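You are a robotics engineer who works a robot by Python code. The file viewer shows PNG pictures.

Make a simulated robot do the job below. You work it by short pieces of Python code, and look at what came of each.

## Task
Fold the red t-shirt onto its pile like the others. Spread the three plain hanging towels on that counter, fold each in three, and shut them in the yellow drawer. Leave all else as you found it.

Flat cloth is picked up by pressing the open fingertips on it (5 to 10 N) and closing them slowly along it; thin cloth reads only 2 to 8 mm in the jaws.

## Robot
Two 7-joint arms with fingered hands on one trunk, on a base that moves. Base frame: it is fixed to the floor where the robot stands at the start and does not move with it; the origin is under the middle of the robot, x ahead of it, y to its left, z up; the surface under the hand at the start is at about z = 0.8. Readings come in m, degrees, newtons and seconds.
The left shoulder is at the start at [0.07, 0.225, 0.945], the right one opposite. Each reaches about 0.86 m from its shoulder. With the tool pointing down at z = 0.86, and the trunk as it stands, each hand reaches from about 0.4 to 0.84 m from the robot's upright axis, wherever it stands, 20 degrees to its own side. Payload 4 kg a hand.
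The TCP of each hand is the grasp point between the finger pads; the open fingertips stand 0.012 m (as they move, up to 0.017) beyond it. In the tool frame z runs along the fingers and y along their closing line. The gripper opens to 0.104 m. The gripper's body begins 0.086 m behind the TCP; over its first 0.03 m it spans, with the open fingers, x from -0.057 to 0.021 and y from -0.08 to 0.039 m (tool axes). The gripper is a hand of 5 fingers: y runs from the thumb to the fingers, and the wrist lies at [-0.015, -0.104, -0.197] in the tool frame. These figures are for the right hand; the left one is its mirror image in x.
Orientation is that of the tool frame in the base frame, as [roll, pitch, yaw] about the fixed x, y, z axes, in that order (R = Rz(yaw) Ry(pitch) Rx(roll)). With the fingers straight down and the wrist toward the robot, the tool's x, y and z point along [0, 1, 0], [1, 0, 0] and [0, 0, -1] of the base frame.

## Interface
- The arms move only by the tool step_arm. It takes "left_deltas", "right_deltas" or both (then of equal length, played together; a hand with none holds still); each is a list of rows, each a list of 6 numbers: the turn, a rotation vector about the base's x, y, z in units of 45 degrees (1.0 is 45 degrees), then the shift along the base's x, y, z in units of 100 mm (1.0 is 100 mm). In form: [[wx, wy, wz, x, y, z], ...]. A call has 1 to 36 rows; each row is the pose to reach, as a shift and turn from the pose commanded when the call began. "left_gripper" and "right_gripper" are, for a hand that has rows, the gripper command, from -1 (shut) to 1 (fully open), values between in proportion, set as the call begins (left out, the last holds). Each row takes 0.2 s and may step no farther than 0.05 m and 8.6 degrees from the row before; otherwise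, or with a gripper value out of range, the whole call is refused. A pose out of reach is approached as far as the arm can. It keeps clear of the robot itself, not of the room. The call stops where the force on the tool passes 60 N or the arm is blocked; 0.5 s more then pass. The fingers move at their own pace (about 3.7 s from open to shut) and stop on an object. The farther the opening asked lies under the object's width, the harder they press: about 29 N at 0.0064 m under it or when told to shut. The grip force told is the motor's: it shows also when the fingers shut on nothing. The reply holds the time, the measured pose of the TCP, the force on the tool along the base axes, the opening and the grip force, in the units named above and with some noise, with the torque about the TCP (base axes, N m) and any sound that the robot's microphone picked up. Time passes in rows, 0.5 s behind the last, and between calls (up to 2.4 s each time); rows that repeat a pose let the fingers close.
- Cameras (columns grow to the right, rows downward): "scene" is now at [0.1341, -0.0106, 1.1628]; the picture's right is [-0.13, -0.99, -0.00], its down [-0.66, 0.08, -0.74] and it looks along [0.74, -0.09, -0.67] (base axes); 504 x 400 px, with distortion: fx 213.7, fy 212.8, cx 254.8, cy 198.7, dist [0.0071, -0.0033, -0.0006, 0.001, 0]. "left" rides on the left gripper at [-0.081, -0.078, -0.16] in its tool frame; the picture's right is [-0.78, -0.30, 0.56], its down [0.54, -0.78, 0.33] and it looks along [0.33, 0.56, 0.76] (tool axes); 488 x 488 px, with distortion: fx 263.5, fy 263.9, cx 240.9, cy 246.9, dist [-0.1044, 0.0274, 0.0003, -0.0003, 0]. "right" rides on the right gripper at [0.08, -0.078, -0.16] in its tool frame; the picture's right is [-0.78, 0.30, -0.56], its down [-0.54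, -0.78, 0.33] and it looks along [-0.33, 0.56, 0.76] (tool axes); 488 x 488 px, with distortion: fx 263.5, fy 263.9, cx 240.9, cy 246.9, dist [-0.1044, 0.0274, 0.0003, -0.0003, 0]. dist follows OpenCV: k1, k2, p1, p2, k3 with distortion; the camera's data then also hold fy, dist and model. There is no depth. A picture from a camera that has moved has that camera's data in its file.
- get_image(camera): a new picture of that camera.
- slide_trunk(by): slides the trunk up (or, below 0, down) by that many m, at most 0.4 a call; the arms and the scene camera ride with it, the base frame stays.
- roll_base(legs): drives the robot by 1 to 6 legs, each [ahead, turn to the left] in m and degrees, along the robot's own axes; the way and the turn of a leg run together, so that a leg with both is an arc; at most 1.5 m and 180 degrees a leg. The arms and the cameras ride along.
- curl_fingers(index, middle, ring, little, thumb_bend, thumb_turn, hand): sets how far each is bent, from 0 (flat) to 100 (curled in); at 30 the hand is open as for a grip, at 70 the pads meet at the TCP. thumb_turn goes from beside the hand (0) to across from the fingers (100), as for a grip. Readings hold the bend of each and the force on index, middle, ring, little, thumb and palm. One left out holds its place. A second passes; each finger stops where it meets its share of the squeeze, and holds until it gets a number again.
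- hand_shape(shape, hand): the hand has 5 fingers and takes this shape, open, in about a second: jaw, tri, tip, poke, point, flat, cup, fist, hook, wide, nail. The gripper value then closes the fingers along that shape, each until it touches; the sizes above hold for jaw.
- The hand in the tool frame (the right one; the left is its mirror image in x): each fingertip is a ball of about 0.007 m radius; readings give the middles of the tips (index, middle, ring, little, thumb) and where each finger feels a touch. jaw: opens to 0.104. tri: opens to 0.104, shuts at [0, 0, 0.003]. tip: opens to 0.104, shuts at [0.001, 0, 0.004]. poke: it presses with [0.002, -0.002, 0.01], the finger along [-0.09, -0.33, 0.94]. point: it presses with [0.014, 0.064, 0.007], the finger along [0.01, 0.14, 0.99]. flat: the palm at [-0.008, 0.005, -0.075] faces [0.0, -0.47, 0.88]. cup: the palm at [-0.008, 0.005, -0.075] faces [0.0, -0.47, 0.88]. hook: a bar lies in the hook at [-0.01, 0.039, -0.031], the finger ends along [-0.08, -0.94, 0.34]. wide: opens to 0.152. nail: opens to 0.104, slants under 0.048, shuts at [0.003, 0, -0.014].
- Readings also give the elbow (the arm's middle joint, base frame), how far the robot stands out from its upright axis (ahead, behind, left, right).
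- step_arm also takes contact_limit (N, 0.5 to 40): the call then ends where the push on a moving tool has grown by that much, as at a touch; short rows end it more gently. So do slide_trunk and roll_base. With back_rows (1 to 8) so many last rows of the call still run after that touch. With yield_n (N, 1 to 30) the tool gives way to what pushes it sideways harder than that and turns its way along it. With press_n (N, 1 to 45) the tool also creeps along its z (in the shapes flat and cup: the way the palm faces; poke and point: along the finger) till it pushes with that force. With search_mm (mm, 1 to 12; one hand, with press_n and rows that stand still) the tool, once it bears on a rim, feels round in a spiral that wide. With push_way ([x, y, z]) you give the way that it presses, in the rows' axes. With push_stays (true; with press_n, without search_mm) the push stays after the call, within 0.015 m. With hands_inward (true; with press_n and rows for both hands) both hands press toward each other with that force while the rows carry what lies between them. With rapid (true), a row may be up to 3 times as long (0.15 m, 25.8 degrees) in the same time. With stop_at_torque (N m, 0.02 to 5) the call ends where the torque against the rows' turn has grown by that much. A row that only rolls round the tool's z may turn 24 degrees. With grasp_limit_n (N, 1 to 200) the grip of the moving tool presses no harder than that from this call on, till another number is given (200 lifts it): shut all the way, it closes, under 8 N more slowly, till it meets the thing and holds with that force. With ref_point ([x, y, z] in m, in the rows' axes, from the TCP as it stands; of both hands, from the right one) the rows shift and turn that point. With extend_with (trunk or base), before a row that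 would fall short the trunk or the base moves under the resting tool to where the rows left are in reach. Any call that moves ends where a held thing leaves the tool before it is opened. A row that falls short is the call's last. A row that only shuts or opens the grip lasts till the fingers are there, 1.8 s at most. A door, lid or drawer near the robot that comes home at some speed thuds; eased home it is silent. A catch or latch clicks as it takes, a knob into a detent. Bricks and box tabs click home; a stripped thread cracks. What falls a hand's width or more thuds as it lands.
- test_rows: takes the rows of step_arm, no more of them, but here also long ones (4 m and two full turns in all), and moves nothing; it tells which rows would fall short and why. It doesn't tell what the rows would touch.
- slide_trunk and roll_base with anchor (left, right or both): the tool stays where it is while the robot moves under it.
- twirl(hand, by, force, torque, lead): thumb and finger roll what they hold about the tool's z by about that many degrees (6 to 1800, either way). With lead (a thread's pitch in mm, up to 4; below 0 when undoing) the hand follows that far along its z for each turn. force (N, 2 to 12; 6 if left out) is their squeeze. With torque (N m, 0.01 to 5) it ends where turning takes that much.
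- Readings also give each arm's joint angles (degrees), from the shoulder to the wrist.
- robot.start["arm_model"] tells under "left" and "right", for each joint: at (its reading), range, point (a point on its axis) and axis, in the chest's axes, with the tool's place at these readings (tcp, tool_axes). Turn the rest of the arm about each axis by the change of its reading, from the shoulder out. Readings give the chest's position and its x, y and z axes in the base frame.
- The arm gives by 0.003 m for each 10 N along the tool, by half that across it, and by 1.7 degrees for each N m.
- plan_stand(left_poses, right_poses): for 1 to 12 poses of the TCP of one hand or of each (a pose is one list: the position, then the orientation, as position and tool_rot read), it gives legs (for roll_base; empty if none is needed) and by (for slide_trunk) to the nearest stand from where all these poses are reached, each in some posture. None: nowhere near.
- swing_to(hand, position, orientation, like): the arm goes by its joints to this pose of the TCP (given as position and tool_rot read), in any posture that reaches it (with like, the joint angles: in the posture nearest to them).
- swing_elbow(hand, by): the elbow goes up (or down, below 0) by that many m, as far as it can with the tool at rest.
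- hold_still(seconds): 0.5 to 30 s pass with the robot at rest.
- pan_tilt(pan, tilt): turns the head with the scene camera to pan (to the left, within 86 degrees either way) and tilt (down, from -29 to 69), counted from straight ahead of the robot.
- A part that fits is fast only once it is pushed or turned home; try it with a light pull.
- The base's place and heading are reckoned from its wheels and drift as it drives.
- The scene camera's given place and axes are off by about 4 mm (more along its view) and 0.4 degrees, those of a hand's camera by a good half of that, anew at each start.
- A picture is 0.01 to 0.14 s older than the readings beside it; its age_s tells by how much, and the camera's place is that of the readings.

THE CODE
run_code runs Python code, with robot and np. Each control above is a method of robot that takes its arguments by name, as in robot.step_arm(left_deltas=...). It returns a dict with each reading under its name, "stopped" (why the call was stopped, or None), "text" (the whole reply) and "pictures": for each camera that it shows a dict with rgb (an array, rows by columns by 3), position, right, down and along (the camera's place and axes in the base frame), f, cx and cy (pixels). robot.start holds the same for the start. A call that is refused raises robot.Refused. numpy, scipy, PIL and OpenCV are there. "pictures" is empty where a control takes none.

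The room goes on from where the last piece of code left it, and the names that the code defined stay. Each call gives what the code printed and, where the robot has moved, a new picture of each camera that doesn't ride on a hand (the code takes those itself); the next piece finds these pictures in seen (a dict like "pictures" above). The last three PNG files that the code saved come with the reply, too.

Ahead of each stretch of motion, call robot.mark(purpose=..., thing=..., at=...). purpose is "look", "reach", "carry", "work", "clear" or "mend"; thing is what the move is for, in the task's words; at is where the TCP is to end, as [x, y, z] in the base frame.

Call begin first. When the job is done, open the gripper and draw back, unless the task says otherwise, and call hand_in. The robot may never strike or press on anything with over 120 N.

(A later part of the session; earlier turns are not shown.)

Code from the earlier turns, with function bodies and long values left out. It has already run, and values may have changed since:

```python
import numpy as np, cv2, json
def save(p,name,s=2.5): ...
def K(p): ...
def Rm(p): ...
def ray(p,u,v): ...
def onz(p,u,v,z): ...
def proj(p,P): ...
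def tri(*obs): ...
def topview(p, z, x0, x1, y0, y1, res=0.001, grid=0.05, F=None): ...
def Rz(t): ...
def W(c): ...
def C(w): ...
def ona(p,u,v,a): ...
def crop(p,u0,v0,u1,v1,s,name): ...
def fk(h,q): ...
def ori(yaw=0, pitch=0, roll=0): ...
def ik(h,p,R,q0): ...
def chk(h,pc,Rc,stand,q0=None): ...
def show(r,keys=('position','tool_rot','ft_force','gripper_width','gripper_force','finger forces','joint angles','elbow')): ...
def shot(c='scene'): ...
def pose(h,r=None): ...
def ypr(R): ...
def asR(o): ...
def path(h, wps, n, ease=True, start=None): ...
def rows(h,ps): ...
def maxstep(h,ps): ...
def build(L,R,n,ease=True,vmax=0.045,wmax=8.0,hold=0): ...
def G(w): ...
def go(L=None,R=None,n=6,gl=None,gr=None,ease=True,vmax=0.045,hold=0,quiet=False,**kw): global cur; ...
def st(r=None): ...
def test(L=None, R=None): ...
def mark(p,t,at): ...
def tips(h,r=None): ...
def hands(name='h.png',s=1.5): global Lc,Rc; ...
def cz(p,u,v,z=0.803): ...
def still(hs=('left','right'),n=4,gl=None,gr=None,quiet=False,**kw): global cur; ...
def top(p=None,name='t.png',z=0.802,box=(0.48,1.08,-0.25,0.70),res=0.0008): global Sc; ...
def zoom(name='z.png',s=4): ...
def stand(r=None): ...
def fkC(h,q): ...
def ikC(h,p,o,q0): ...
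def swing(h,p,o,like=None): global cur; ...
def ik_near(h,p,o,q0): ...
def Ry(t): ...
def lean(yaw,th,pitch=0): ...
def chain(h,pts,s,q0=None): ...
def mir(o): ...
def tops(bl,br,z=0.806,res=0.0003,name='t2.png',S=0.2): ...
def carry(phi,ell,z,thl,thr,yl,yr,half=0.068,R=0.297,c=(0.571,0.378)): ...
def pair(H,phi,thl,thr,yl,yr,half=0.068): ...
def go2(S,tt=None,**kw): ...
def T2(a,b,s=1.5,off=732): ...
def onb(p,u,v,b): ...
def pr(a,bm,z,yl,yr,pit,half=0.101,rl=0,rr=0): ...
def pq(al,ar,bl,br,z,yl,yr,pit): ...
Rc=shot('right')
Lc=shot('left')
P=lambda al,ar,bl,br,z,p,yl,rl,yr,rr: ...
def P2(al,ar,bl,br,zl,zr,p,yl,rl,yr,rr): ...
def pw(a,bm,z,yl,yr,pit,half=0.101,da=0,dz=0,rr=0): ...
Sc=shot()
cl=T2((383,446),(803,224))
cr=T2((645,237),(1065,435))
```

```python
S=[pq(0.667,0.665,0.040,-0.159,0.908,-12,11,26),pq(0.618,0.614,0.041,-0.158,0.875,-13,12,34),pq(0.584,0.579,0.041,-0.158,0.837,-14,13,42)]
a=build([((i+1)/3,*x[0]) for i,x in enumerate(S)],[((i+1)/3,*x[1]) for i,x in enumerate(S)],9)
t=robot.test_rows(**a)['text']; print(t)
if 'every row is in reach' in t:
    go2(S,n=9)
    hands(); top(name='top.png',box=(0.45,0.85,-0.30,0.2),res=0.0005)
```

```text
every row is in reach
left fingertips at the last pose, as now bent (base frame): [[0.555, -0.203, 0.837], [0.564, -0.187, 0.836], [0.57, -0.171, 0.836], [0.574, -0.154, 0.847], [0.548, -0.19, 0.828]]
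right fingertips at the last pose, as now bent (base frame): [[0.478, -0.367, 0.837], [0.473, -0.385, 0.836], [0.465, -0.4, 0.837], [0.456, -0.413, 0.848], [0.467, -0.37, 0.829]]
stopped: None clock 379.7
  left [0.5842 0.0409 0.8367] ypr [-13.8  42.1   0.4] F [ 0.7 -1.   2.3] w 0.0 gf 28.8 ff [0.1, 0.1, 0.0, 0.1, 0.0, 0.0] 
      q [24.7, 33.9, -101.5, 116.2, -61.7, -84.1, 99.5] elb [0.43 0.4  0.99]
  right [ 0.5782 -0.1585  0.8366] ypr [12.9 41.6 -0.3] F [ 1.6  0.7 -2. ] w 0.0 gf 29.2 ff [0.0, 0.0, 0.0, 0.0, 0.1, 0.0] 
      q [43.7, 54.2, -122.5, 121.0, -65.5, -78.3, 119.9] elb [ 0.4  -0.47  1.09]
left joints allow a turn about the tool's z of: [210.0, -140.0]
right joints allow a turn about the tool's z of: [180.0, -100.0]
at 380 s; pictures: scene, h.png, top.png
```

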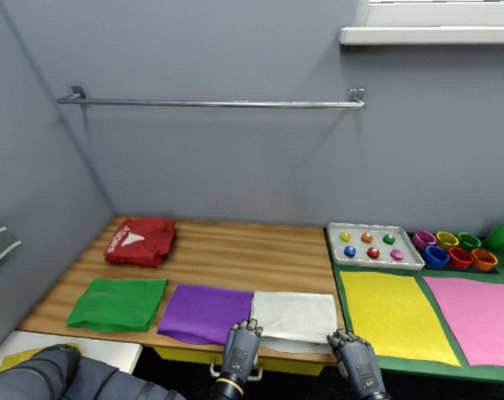

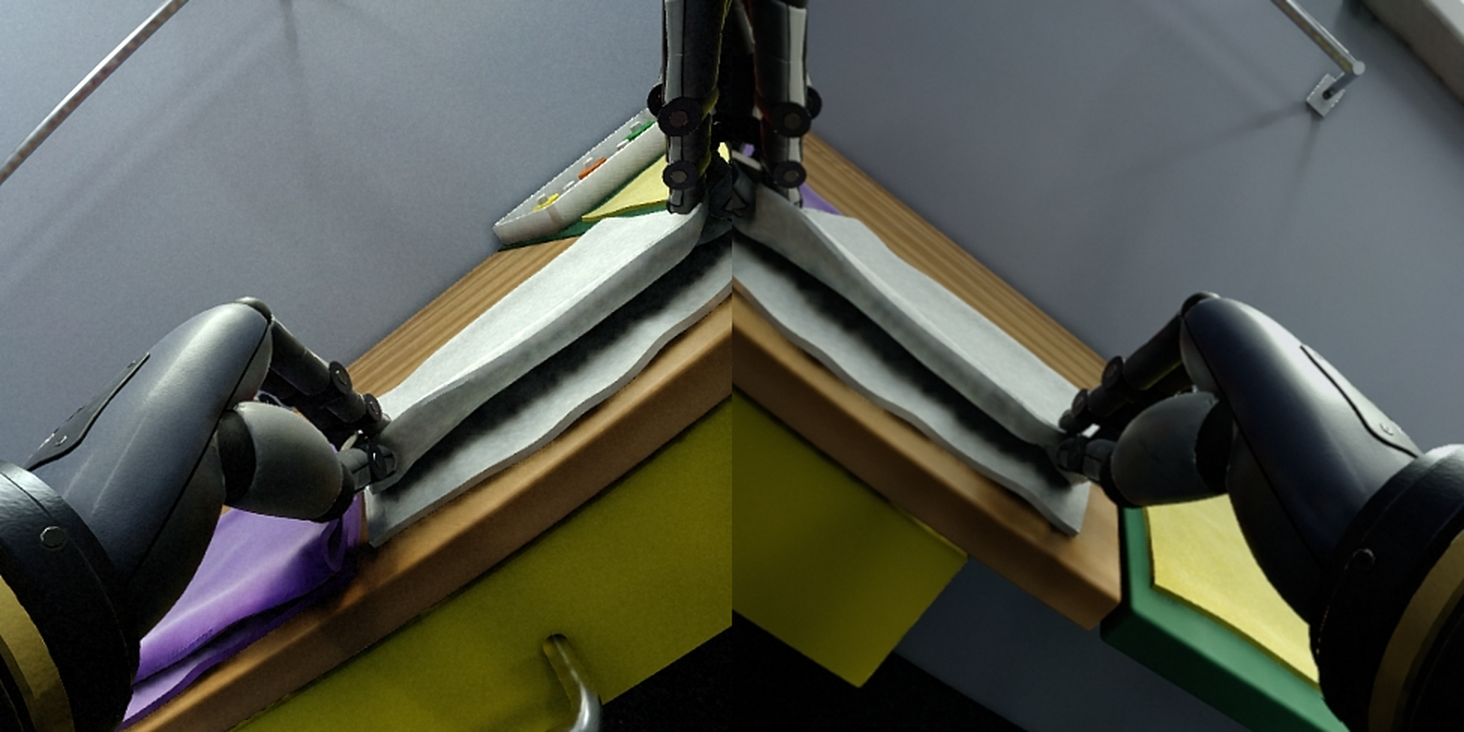

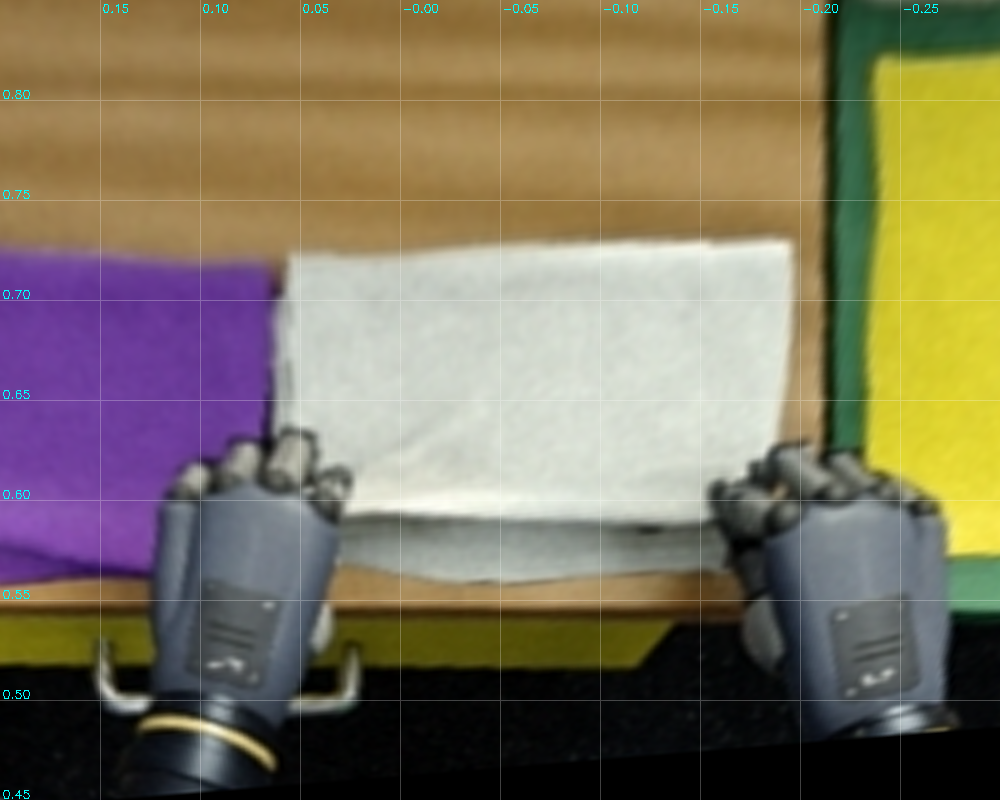

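```python
go2([pq(0.577,0.573,0.041,-0.158,0.836,-14,13,42)],n=2,quiet=True)
mark('clear','white towel',(0.57,0.06,0.89))
go2([pq(0.562,0.558,0.042,-0.159,0.843,-14,13,42),pq(0.553,0.55,0.045,-0.16,0.865,-14,13,41),pq(0.575,0.57,0.075,-0.16,0.895,-14,13,40)],tt=[0.35,0.65,1],n=7,gl=0.036,gr=0.036)
hands(); top(name='top.png',box=(0.45,0.85,-0.30,0.65),res=0.0008)
```

```text
stopped: None clock 382.4
  left [0.5747 0.0753 0.8948] ypr [-13.8  40.    0.1] F [-0.8 -1.9  3. ] w 0.0376 gf 0.1 ff [0.1, 0.1, 0.0, 0.0, 0.0, 0.1] 
      q [26.1, 42.5, -100.5, 131.6, -58.4, -85.6, 92.8] elb [0.43 0.44 1.02]
  right [ 0.5693 -0.1592  0.8956] ypr [13.4 40.4  0.3] F [ 0.3  1.6 -1. ] w 0.0373 gf 0.0 ff [0.0, 0.0, 0.0, 0.1, 0.1, 0.0] 
      q [44.5, 62.1, -118.7, 133.9, -62.9, -74.5, 112.2] elb [ 0.37 -0.5   1.12]
left joints allow a turn about the tool's z of: [200.0, -120.0]
right joints allow a turn about the tool's z of: [140.0, -90.0]
at 382 s; pictures: scene, h.png, top.png
```

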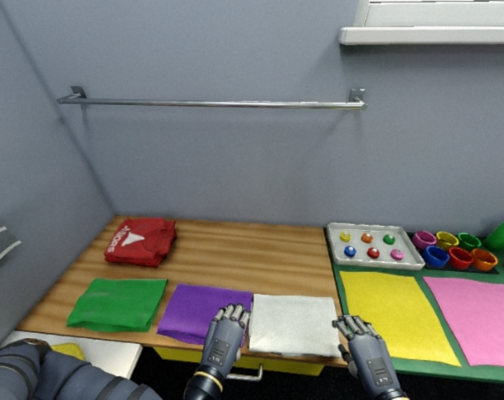

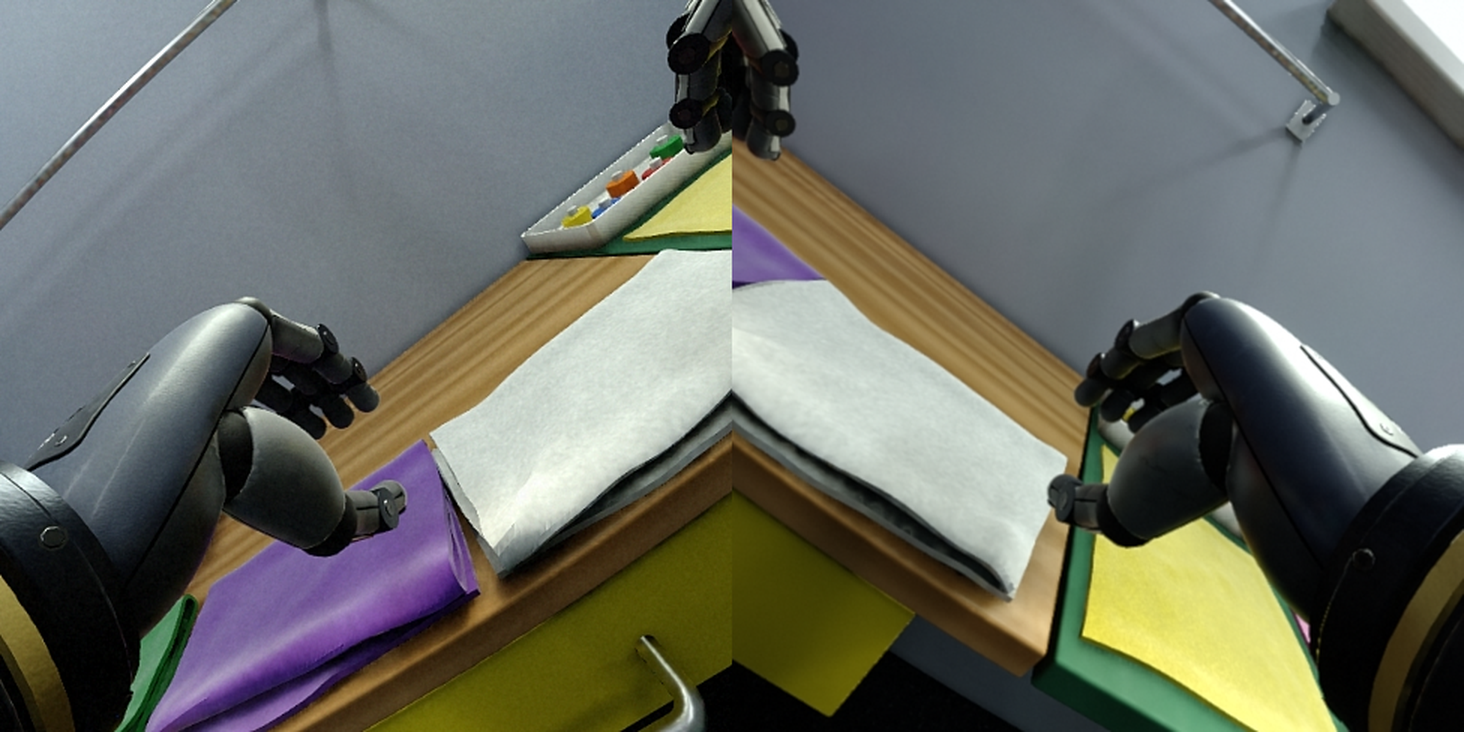

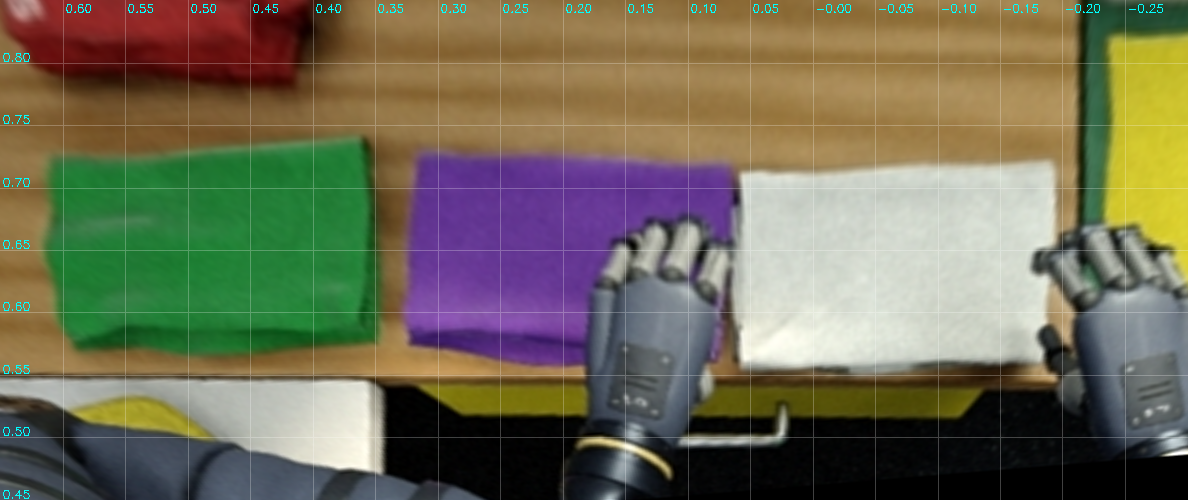

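```python
import cv2
def pix(p,Xc):
    X=W(np.array(Xc,float))-np.array(p['position']); x=X@np.array(p['right']); y=X@np.array(p['down']); z=X@np.array(p['along'])
    K=np.array([[p['f'],0,p['cx']],[0,p.get('fy',p['f']),p['cy']],[0,0,1.]])
    return cv2.projectPoints(np.array([[x,y,z]]),np.zeros(3),np.zeros(3),K,np.array(p.get('dist',[0]*5),float))[0].ravel()
u=pix(Sc,(0.526,0.025,0.802)); print(u)
print('post root',[ (C(x).round(3),e) for x,e in [tri((Sc,*u),(Lc,646/1.5,645/1.5))]])
u=pix(Sc,(0.499,0.027,0.802))
print('bar corner',[ (C(x).round(3),e) for x,e in [tri((Sc,*u),(Lc,690/1.5,712/1.5))]])
u=pix(Sc,(0.516,-0.119,0.802))
print('front low right',[ (C(x).round(3),e) for x,e in [tri((Sc,*u),(Rc,(830-732)/1.5,716/1.5))]])
print('front top right (visible)',ona(Rc,(915-732)/1.5,613/1.5,0.56).round(3),'slab low corner',ona(Rc,(1022-732)/1.5,676/1.5,0.543).round(3))
print(C(np.array(Sc['position'])).round(3))
crop(Sc,140,330,340,400,5,'a.png')
```

```text
[260.3705 364.6758]
post root [(array([0.552, 0.025, 0.698]), [0.0001, 0.0001])]
bar corner [(array([0.523, 0.028, 0.687]), [0.0008, 0.0008])]
front low right [(array([ 0.548, -0.147,  0.658]), [0.003, 0.003])]
front top right (visible) [ 0.56  -0.146  0.753] slab low corner [ 0.543 -0.21   0.776]
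[0.358 0.025 1.474]
at 382 s; pictures: a.png
```

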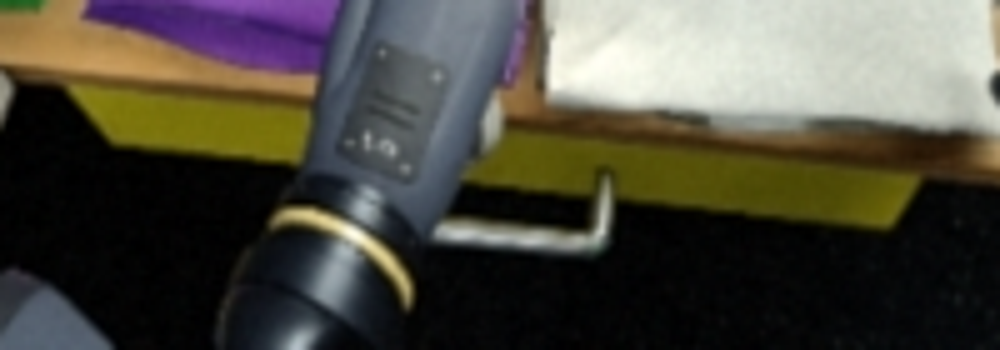

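```python
mark('reach','yellow drawer',(0.52,0.09,0.70))
cur=robot.roll_base(legs=[[-0.15,3.3]])
cur=robot.pan_tilt(pan=8,tilt=58); st(); print(stand())
hands(); Sc=shot(); save(Sc['rgb'],'s.png',2)
```

```text
stopped: None clock 385.4
  left [0.4224 0.0992 0.8949] ypr [-10.6  40.    0.1] F [ 1.2 -1.5  1.7] w 0.0376 gf 0.1 ff [0.0, 0.0, 0.1, 0.0, 0.1, 0.1] 
      q [26.1, 42.5, -100.5, 131.7, -58.3, -85.6, 92.7] elb [0.25 0.46 1.02]
  right [ 0.4307 -0.1354  0.8953] ypr [16.6 40.1  0.3] F [ 0.3  0.7 -1.8] w 0.0373 gf 0.0 ff [0.0, 0.0, 0.0, 0.0, 0.1, 0.0] 
      q [44.6, 62.2, -118.6, 134.0, -62.5, -74.3, 112.1] elb [ 0.25 -0.48  1.12]
(np.float64(0.07258557264170853), np.float64(0.02534392716757321), np.float64(-0.098656577065064), np.float64(1.2501))
at 385 s; pictures: scene, h.png, s.png
```

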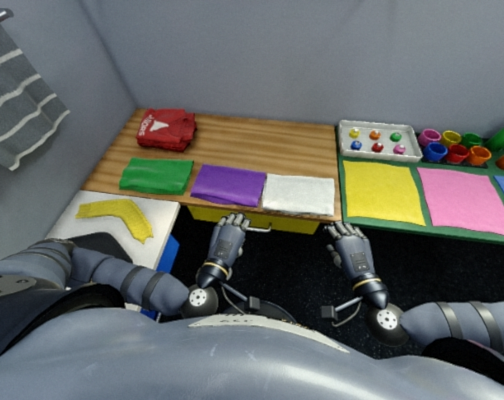

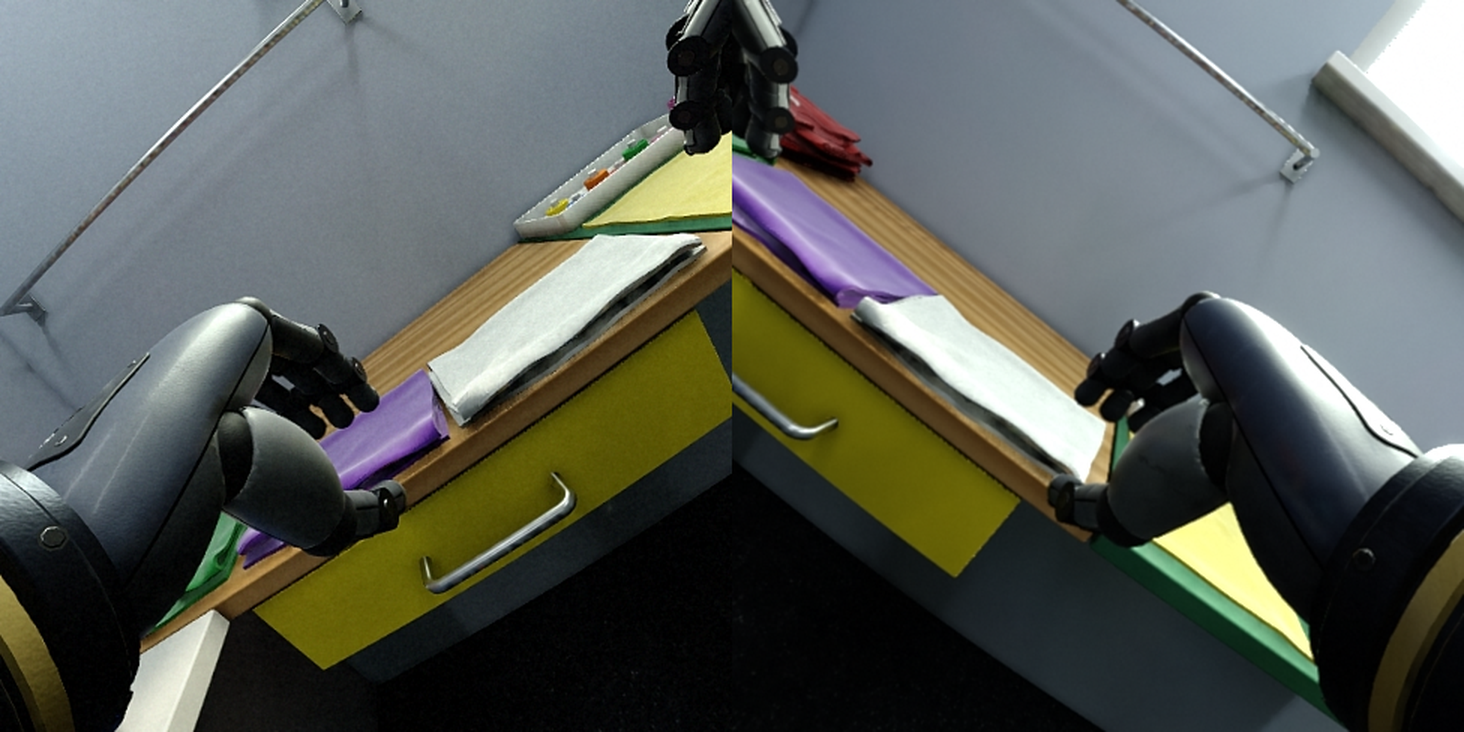

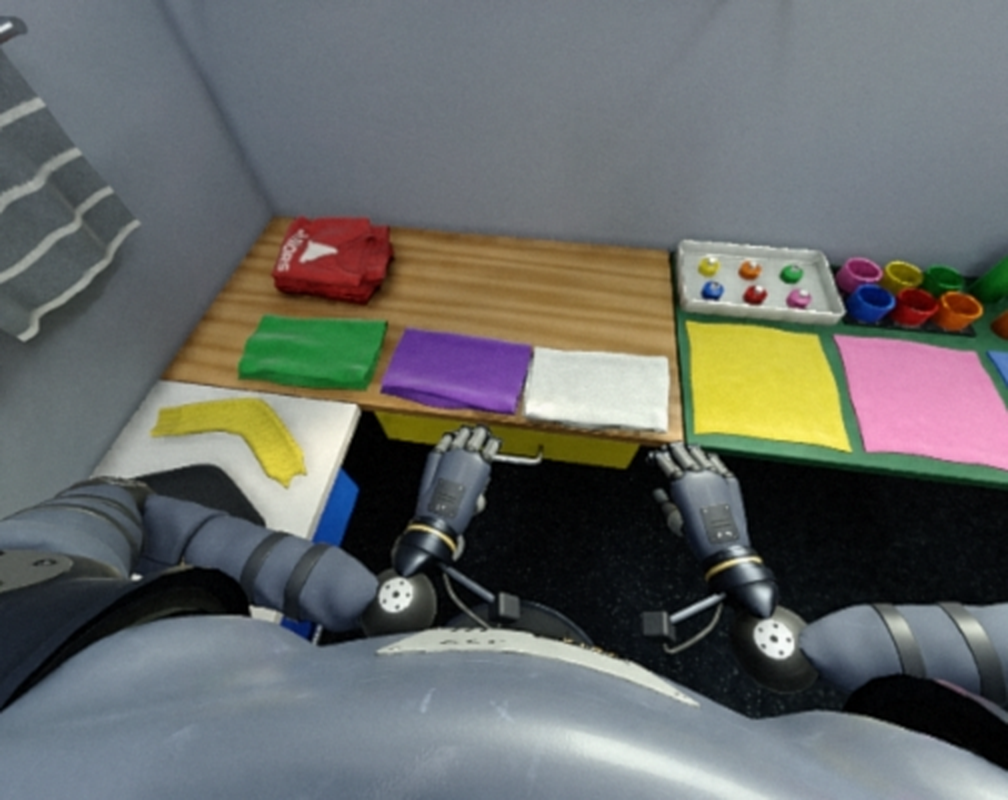

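```python
def T3(l=None,r=None,s=None):
    o=[]
    if l: o.append((Lc,l[0]/1.5,l[1]/1.5))
    if r: o.append((Rc,(r[0]-732)/1.5,r[1]/1.5))
    if s: o.append((Sc,s[0]/2,s[1]/2))
    X,e=tri(*o); return C(X).round(3),e
print('right post root',T3((555,476),(835,422),(539,446)),T3((555,476),(835,422)))
print('right bar corner',T3((569,503),(803,434),(539,460)),T3((569,503),(803,434)))
print('front low right',T3(None,(956,577),(627,469)))
print('front low left',T3((325,669),None,(388,439)))
print('front top right',T3((696,309),(1019,499)))
print('white corner',T3((213,610),None,(357,405)))
for a in (0.515,0.525,0.555): print(a,ona(Lc,433/1.5,587/1.5,a).round(3),ona(Lc,425/1.5,560/1.5,a).round(3),ona(Lc,500/1.5,548/1.5,a).round(3))
crop(Lc,260,290,410,420,6,'a.png')
top(Sc,name='top.png',box=(0.35,0.85,-0.30,0.65),res=0.0008)
```

```text
right post root (array([0.545, 0.026, 0.717]), [0.0024, 0.0016, 0.0019]) (array([0.542, 0.024, 0.719]), [0.0016, 0.0016])
right bar corner (array([0.516, 0.028, 0.713]), [0.0033, 0.0026, 0.0042]) (array([0.513, 0.03 , 0.714]), [0.002, 0.002])
front low right (array([ 0.544, -0.146,  0.664]), [0.0016, 0.0016])
front low left (array([0.546, 0.335, 0.66 ]), [0.0004, 0.0004])
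front top right (array([ 0.537, -0.142,  0.776]), [0.0011, 0.0011])
white corner (array([0.538, 0.357, 0.8  ]), [0.0031, 0.0031])
0.515 [0.515 0.166 0.711] [0.515 0.154 0.74 ] [0.515 0.098 0.709]
0.525 [0.525 0.17  0.702] [0.525 0.158 0.732] [0.525 0.1   0.699]
0.555 [0.555 0.183 0.673] [0.555 0.17  0.707] [0.555 0.105 0.671]
at 385 s; pictures: a.png, top.png
```

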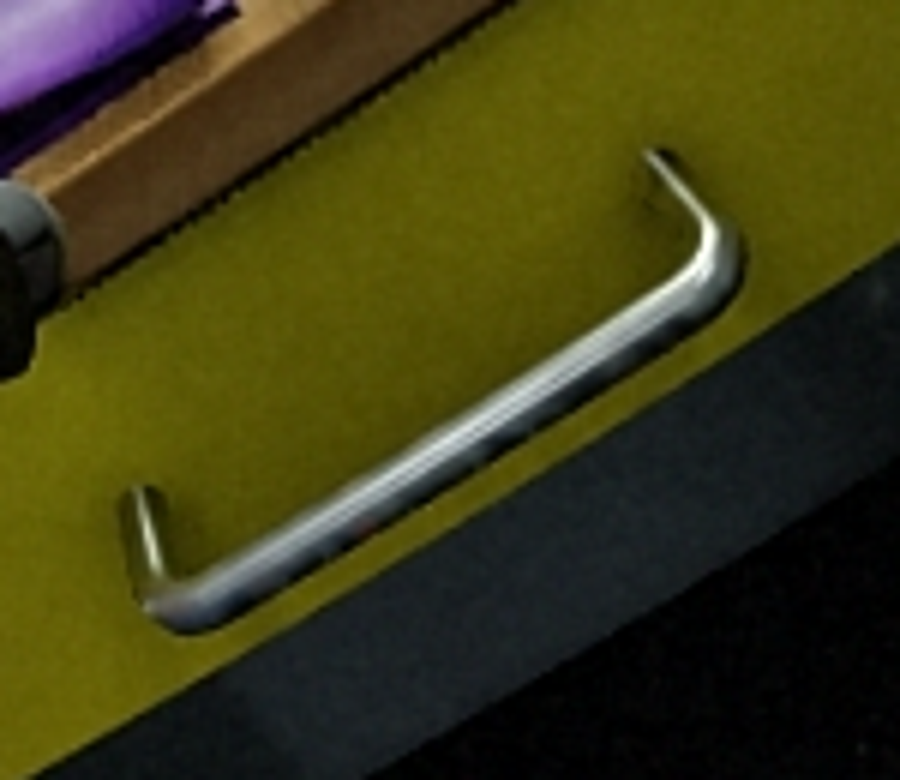

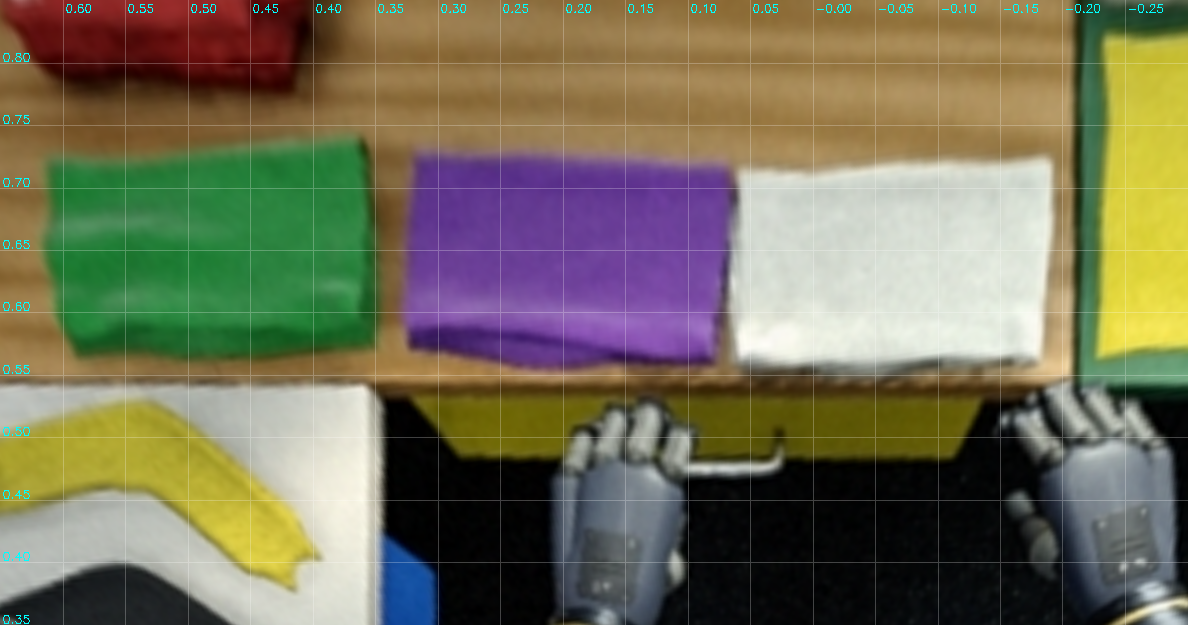

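```python
mark('reach','yellow drawer',(0.512,0.105,0.713))
Lw=[(1,(0.52,0.30,0.95),ori(-10,38))]
Rw=[(0.6,(0.465,0.04,0.80),ori(6,40)),(1,(0.486,0.105,0.745),ori(0,40))]
t=robot.test_rows(**build(Lw,Rw,11))['text']; print(t)
if 'every row is in reach' in t:
    go(L=Lw,R=Rw,n=11,gr=0.028,gl=0.05)
    hands(); Sc=shot(); print(tips('right').round(3))
```

```text
every row is in reach
left fingertips at the last pose, as now bent (base frame): [[0.611, 0.054, 0.962], [0.62, 0.068, 0.962], [0.628, 0.082, 0.966], [0.631, 0.098, 0.977], [0.58, 0.081, 0.932]]
right fingertips at the last pose, as now bent (base frame): [[0.51, -0.098, 0.758], [0.504, -0.113, 0.758], [0.496, -0.127, 0.762], [0.484, -0.139, 0.772], [0.472, -0.088, 0.726]]
stopped: None clock 388.1
  left [0.5203 0.2999 0.95  ] ypr [-10.3  37.8  -0.1] F [-1.4 -1.1  1.5] w 0.0492 gf 0.2 ff [0.0, 0.1, 0.1, 0.1, 0.0, 0.1] 
      q [40.3, 83.0, -89.5, 132.9, -46.7, -48.8, 115.7] elb [0.18 0.58 1.2 ]
  right [0.4855 0.1054 0.7455] ypr [-0.  40.   0.2] F [ 0.7  0.9 -1. ] w 0.0274 gf 0.0 ff [0.0, 0.1, 0.1, 0.0, 0.0, 0.0] 
      q [27.3, 2.3, -103.1, 76.0, -48.6, -89.2, 111.0] elb [ 0.29 -0.19  0.95]
left joints allow a turn about the tool's z of: [40.0, -110.0]
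right joints allow a turn about the tool's z of: [30.0, -130.0]
[[0.503 0.111 0.756]
 [0.504 0.094 0.756]
 [0.503 0.078 0.759]
 [0.497 0.063 0.77 ]
 [0.471 0.105 0.729]]
at 388 s; pictures: scene, h.png
```

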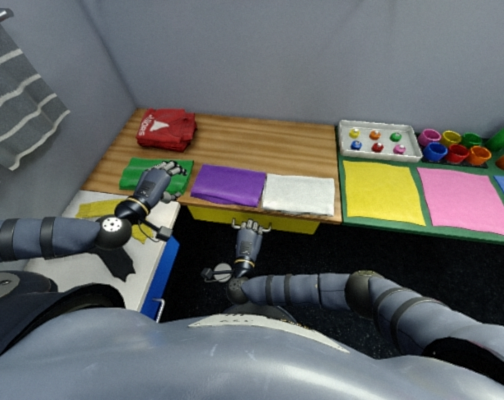

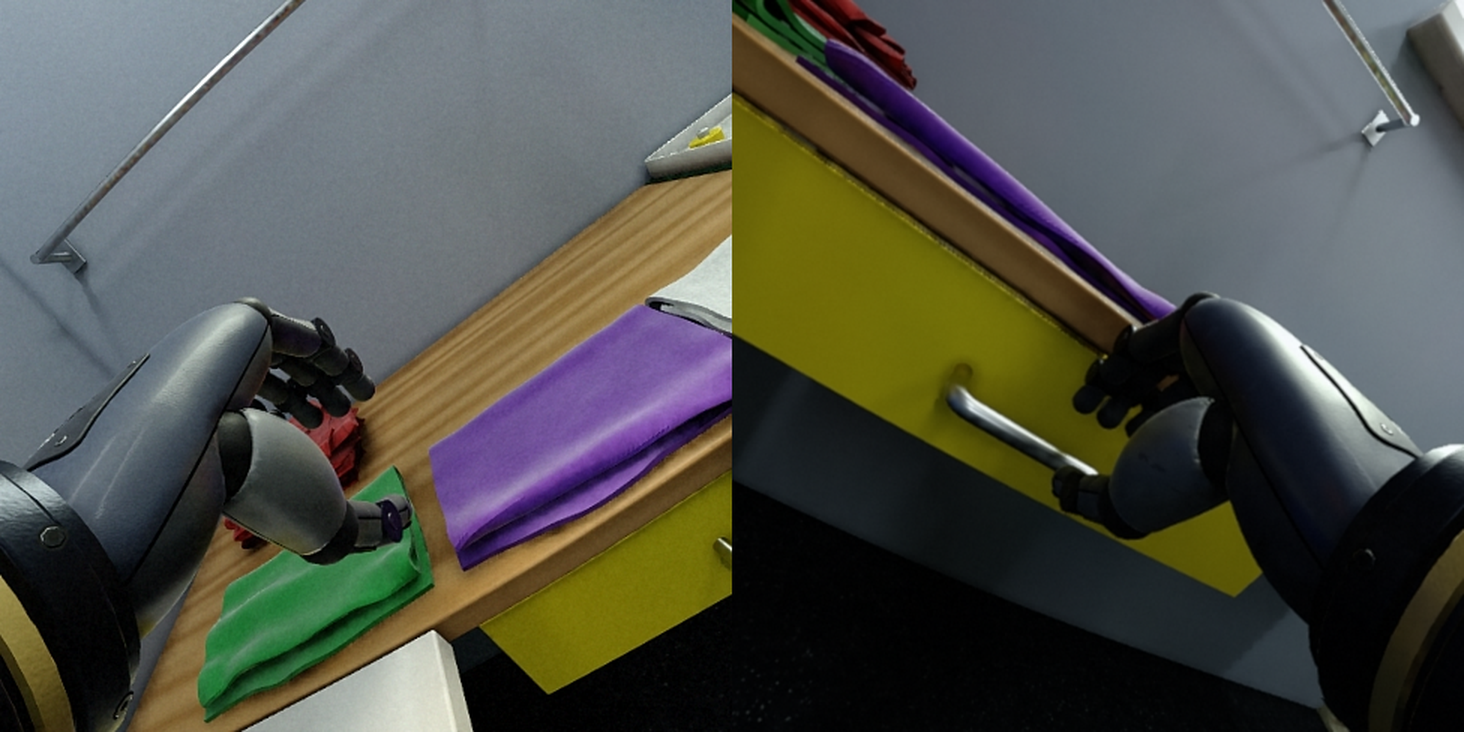

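```python
print('left post root',T3((718,543),(961,374)))
for a in (0.503,0.509,0.515): print(a,ona(Rc,(1015-732)/1.5,436/1.5,a).round(4))
print('root at front',ona(Rc,(961-732)/1.5,374/1.5,0.543).round(4))
print('bar by scene',[cz(Sc,250,229,z) for z in (0.716,)])
crop(Sc,215,195,295,255,10,'a.png')
```

```text
left post root (array([0.545, 0.167, 0.716]), [0.0007, 0.0007])
0.503 [0.503  0.1304 0.7206]
0.509 [0.509  0.1285 0.7173]
0.515 [0.515  0.1267 0.7141]
root at front [0.543  0.1678 0.7165]
bar by scene [array([0.5109, 0.0969, 0.716 ])]
at 388 s; pictures: a.png
```

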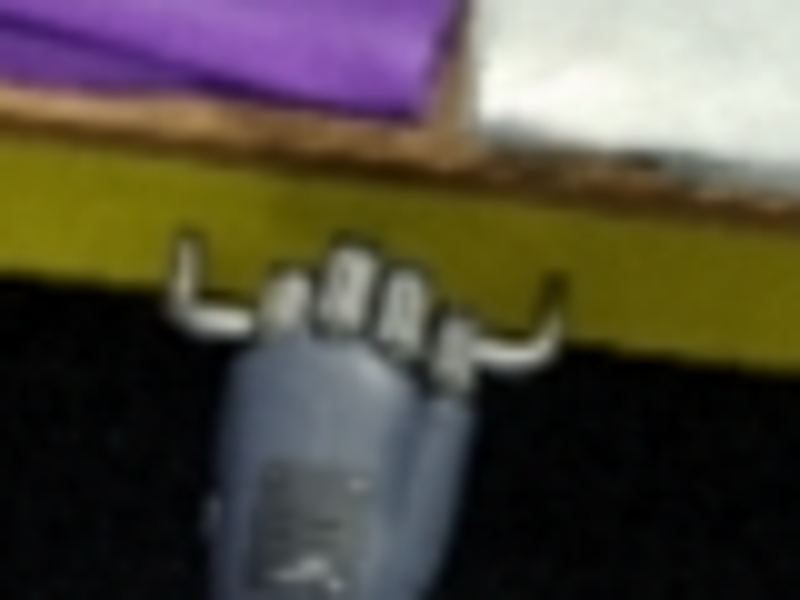

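```python
go(R=[(1,(0.513,0.105,0.713),ori(0,40))],n=4,contact_limit=12)
still(('right',),n=1,gr=0)
Rc=shot('right'); save(Rc['rgb'],'a.png',2); print(tips('right').round(3))
```

```text
stopped: None clock 390.1
  left [0.5202 0.2998 0.9497] ypr [-10.3  37.8  -0.1] F [-1.3 -1.4  1.8] w 0.0492 gf 0.1 ff [0.0, 0.1, 0.0, 0.0, 0.0, 0.0] 
      q [40.3, 82.9, -89.5, 132.9, -46.7, -48.9, 115.6] elb [0.18 0.58 1.2 ]
  right [0.5133 0.1052 0.7127] ypr [-0.1 40.1 -0.3] F [ 0.6  2.4 -1.9] w 0.0274 gf 0.0 ff [0.0, 0.1, 0.0, 0.1, 0.0, 0.1] 
      q [27.1, -0.8, -102.2, 64.3, -48.9, -82.8, 116.4] elb [ 0.29 -0.18  0.96]
right joints allow a turn about the tool's z of: [10.0, -130.0]
stopped: None clock 392.0
  left [0.5201 0.3001 0.95  ] ypr [-10.3  37.8  -0.1] F [-1.4 -0.2  1.8] w 0.0492 gf 0.0 ff [0.0, 0.0, 0.0, 0.1, 0.0, 0.0] 
      q [40.3, 83.1, -89.5, 133.0, -46.7, -48.9, 115.7] elb [0.18 0.58 1.2 ]
  right [0.5143 0.1042 0.7109] ypr [ 0.1 40.  -0.9] F [ 3.6  3.7 -1.9] w 0.0017 gf 28.9 ff [13.5, 6.4, 3.2, 7.8, 26.3, 0.1] 
      q [27.2, -0.8, -102.2, 64.0, -48.7, -82.6, 116.0] elb [ 0.29 -0.18  0.96]
right joints allow a turn about the tool's z of: [10.0, -130.0]
[[0.522 0.109 0.713]
 [0.522 0.095 0.713]
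 [0.522 0.078 0.718]
 [0.512 0.062 0.725]
 [0.51  0.104 0.704]]
at 392 s; pictures: scene, a.png
```

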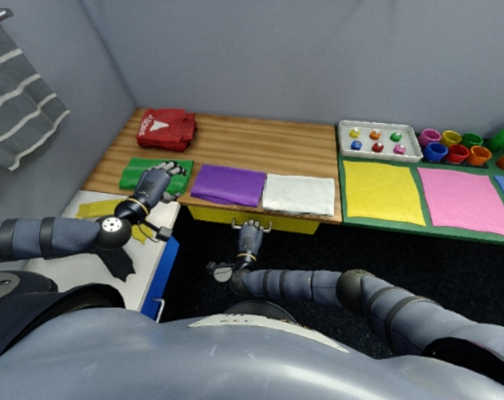

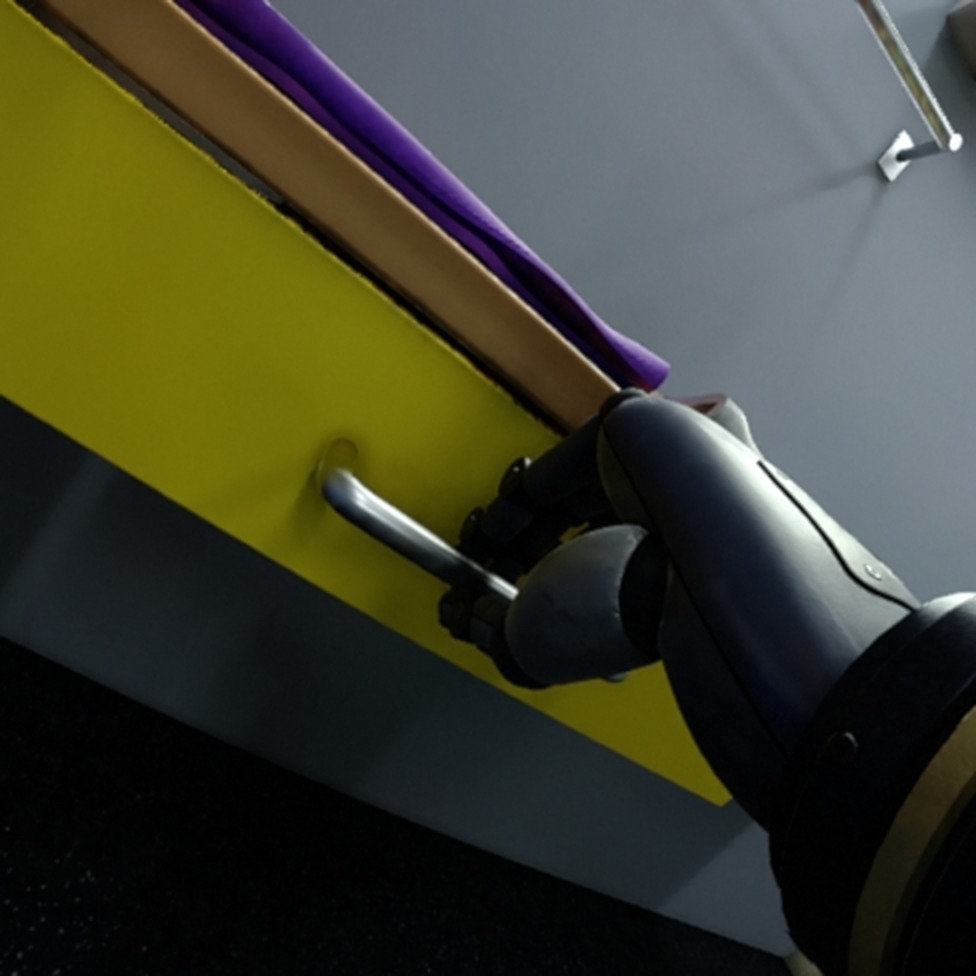

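```python
mark('work','yellow drawer',(0.22,0.105,0.712))
p0=pose('right')[0]
Rw=[(1,(p0[0]-0.045,p0[1],0.712),ori(0,40))]
t=robot.test_rows(**build(None,Rw,5))['text']; print(t)
if 'every row is in reach' in t:
    go(R=Rw,n=5,contact_limit=35)
    Rc=shot('right'); save(Rc['rgb'],'a.png',1.5)
```

```text
every row is in reach
right fingertips at the last pose, as now bent (base frame): [[0.481, -0.087, 0.716], [0.474, -0.1, 0.714], [0.468, -0.116, 0.72], [0.453, -0.127, 0.727], [0.467, -0.086, 0.707]]
stopped: None clock 394.3
  left [0.5204 0.3001 0.9498] ypr [-10.3  37.8  -0.1] F [ 1.2 -1.   1.4] w 0.0492 gf 0.0 ff [0.0, 0.1, 0.0, 0.0, 0.0, 0.0] 
      q [40.3, 83.0, -89.5, 133.0, -46.7, -48.9, 115.7] elb [0.18 0.58 1.2 ]
  right [0.4693 0.1041 0.7107] ypr [-0.2 40.  -0.5] F [ 3.2  1.2 -4.2] w 0.001 gf 29.0 ff [13.3, 7.0, 3.1, 8.7, 28.8, 0.1] 
      q [24.0, 0.1, -104.6, 68.2, -50.7, -88.0, 115.6] elb [ 0.27 -0.18  0.95]
right joints allow a turn about the tool's z of: [20.0, -140.0]
at 394 s; pictures: scene, a.png
```

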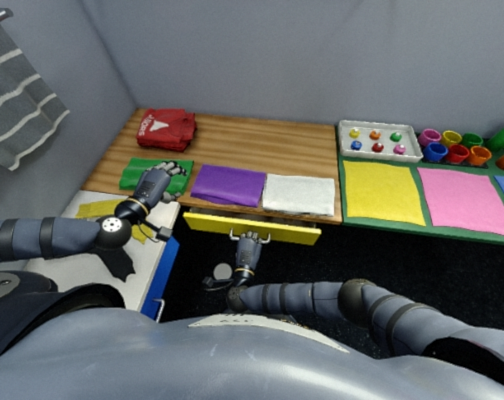

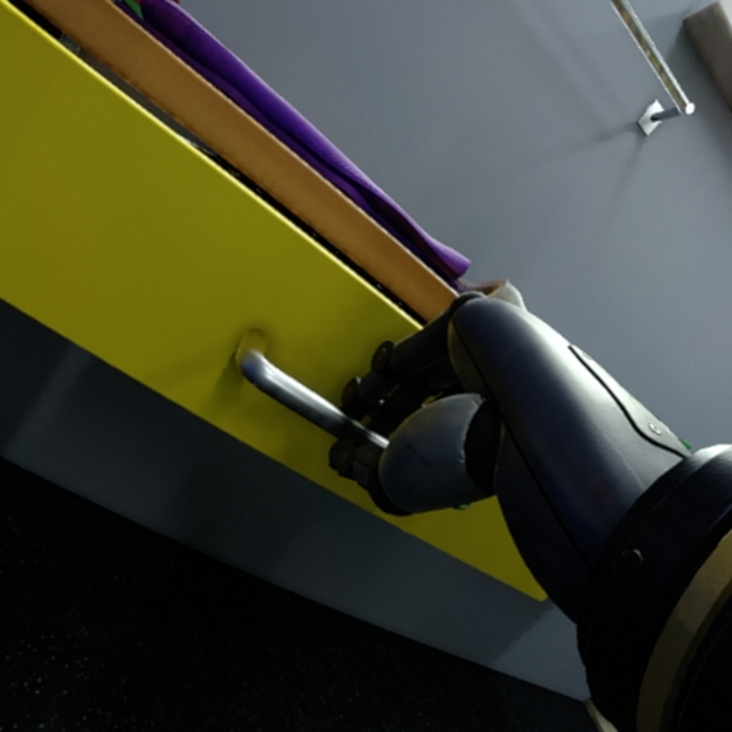

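```python
cur=robot.roll_base(legs=[[-0.19,0]],contact_limit=15); st(); print(stand())
hands(); Sc=shot(); save(Sc['rgb'],'s.png',2)
```

```text
stopped: None clock 398.6
  left [0.3274 0.3019 0.9499] ypr [-10.3  37.8  -0.1] F [ 1.9 -1.9  3.2] w 0.0492 gf 0.1 ff [0.1, 0.0, 0.0, 0.1, 0.0, 0.0] 
      q [40.2, 83.0, -89.5, 133.0, -46.7, -48.9, 115.7] elb [-0.01  0.58  1.2 ]
  right [0.2768 0.1068 0.7109] ypr [ 0.1 39.8 -0.2] F [ 3.   3.8 -6.6] w 0.0003 gf 29.4 ff [13.4, 6.0, 2.2, 8.4, 30.0, 0.0] 
      q [24.0, 0.2, -104.5, 68.4, -50.6, -87.6, 115.8] elb [ 0.08 -0.18  0.95]
(np.float64(-0.11963397541353035), np.float64(0.027820890114351383), np.float64(-0.09112796591685489), np.float64(1.2502))
at 399 s; pictures: scene, h.png, s.png
```

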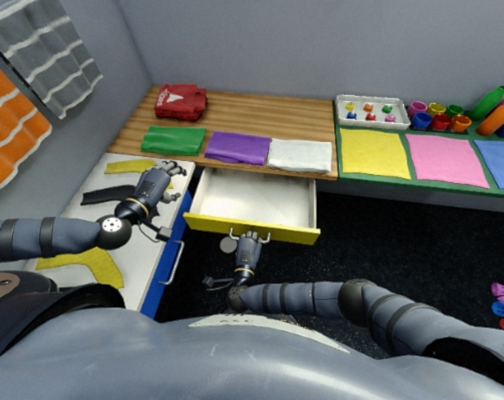

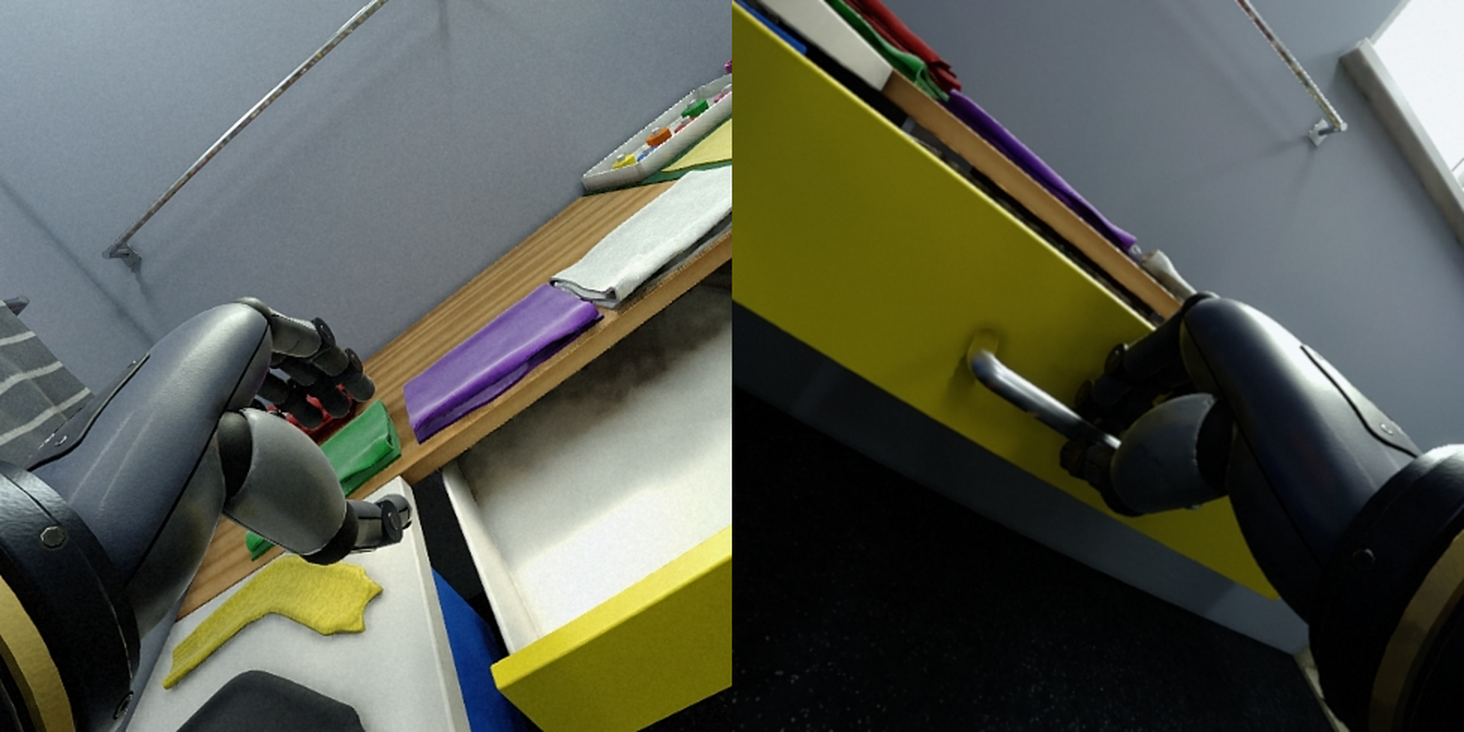

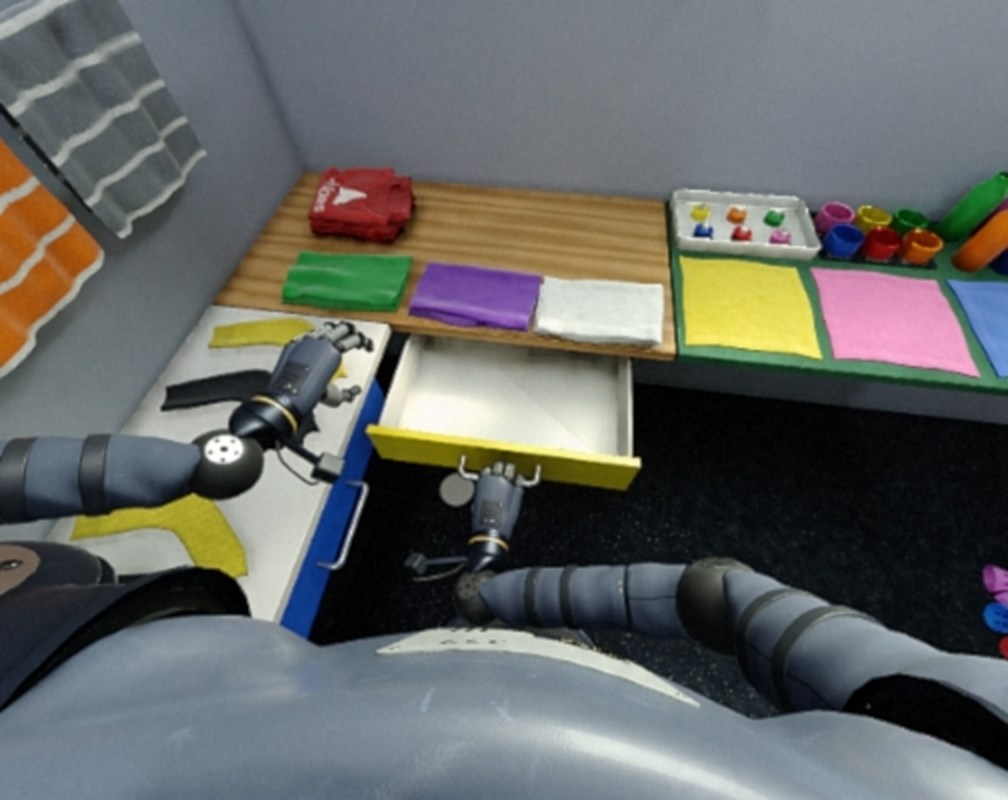

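```python
print('front top left',T3((493,667),None,(367,429)))
for nm,(u,v) in dict(blue_far_root=(347,484),blue_far_corner=(364,488),blue_near_corner=(338,565),blue_near_root=(320,566)).items(): print(nm,cz(Sc,u/2,v/2,0.716))
print('left wall top',T3((443,470),None,(409,337)),[cz(Sc,u/2,v/2,0.765) for u,v in ((409,337),(382,425),(630,360),(632,456))])
for z in (0.665,0.675,0.685):
    print(z,'floor L',cz(Lc,513/1.5,565/1.5,z),cz(Sc,412/2,385/2,z),'floor R',cz(Sc,616/2,400/2,z),cz(Sc,616/2,450/2,z))
im=Lc['rgb'][150:480,260:488].astype(float); im=(255*(im/255)**0.5).astype('uint8'); save(im,'a.png',3.5)
crop(Sc,150,150,340,300,5,'b.png')
```

```text
front top left (array([0.312, 0.333, 0.784]), [0.0012, 0.0012])
blue_far_root [0.2309 0.3624 0.716 ]
blue_far_corner [0.2278 0.3299 0.716 ]
blue_near_corner [0.0965 0.3304 0.716 ]
blue_near_root [0.091  0.3587 0.716 ]
left wall top (array([0.53 , 0.317, 0.777]), [0.0008, 0.0008]) [array([0.5398, 0.3212, 0.765 ]), array([0.3319, 0.3157, 0.765 ]), array([ 0.5421, -0.1296,  0.765 ]), array([ 0.3321, -0.1307,  0.765 ])]
0.665 floor L [0.4752 0.3158 0.665 ] [0.4867 0.3206 0.665 ] floor R [ 0.5089 -0.1232  0.665 ] [ 0.3898 -0.1239  0.665 ]
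0.675 floor L [0.4664 0.314  0.675 ] [0.4804 0.317  0.675 ] floor R [ 0.5023 -0.1212  0.675 ] [ 0.3848 -0.1219  0.675 ]
0.685 floor L [0.4576 0.3122 0.685 ] [0.4742 0.3134 0.685 ] floor R [ 0.4958 -0.1191  0.685 ] [ 0.3798 -0.1198  0.685 ]
at 399 s; pictures: a.png, b.png
```

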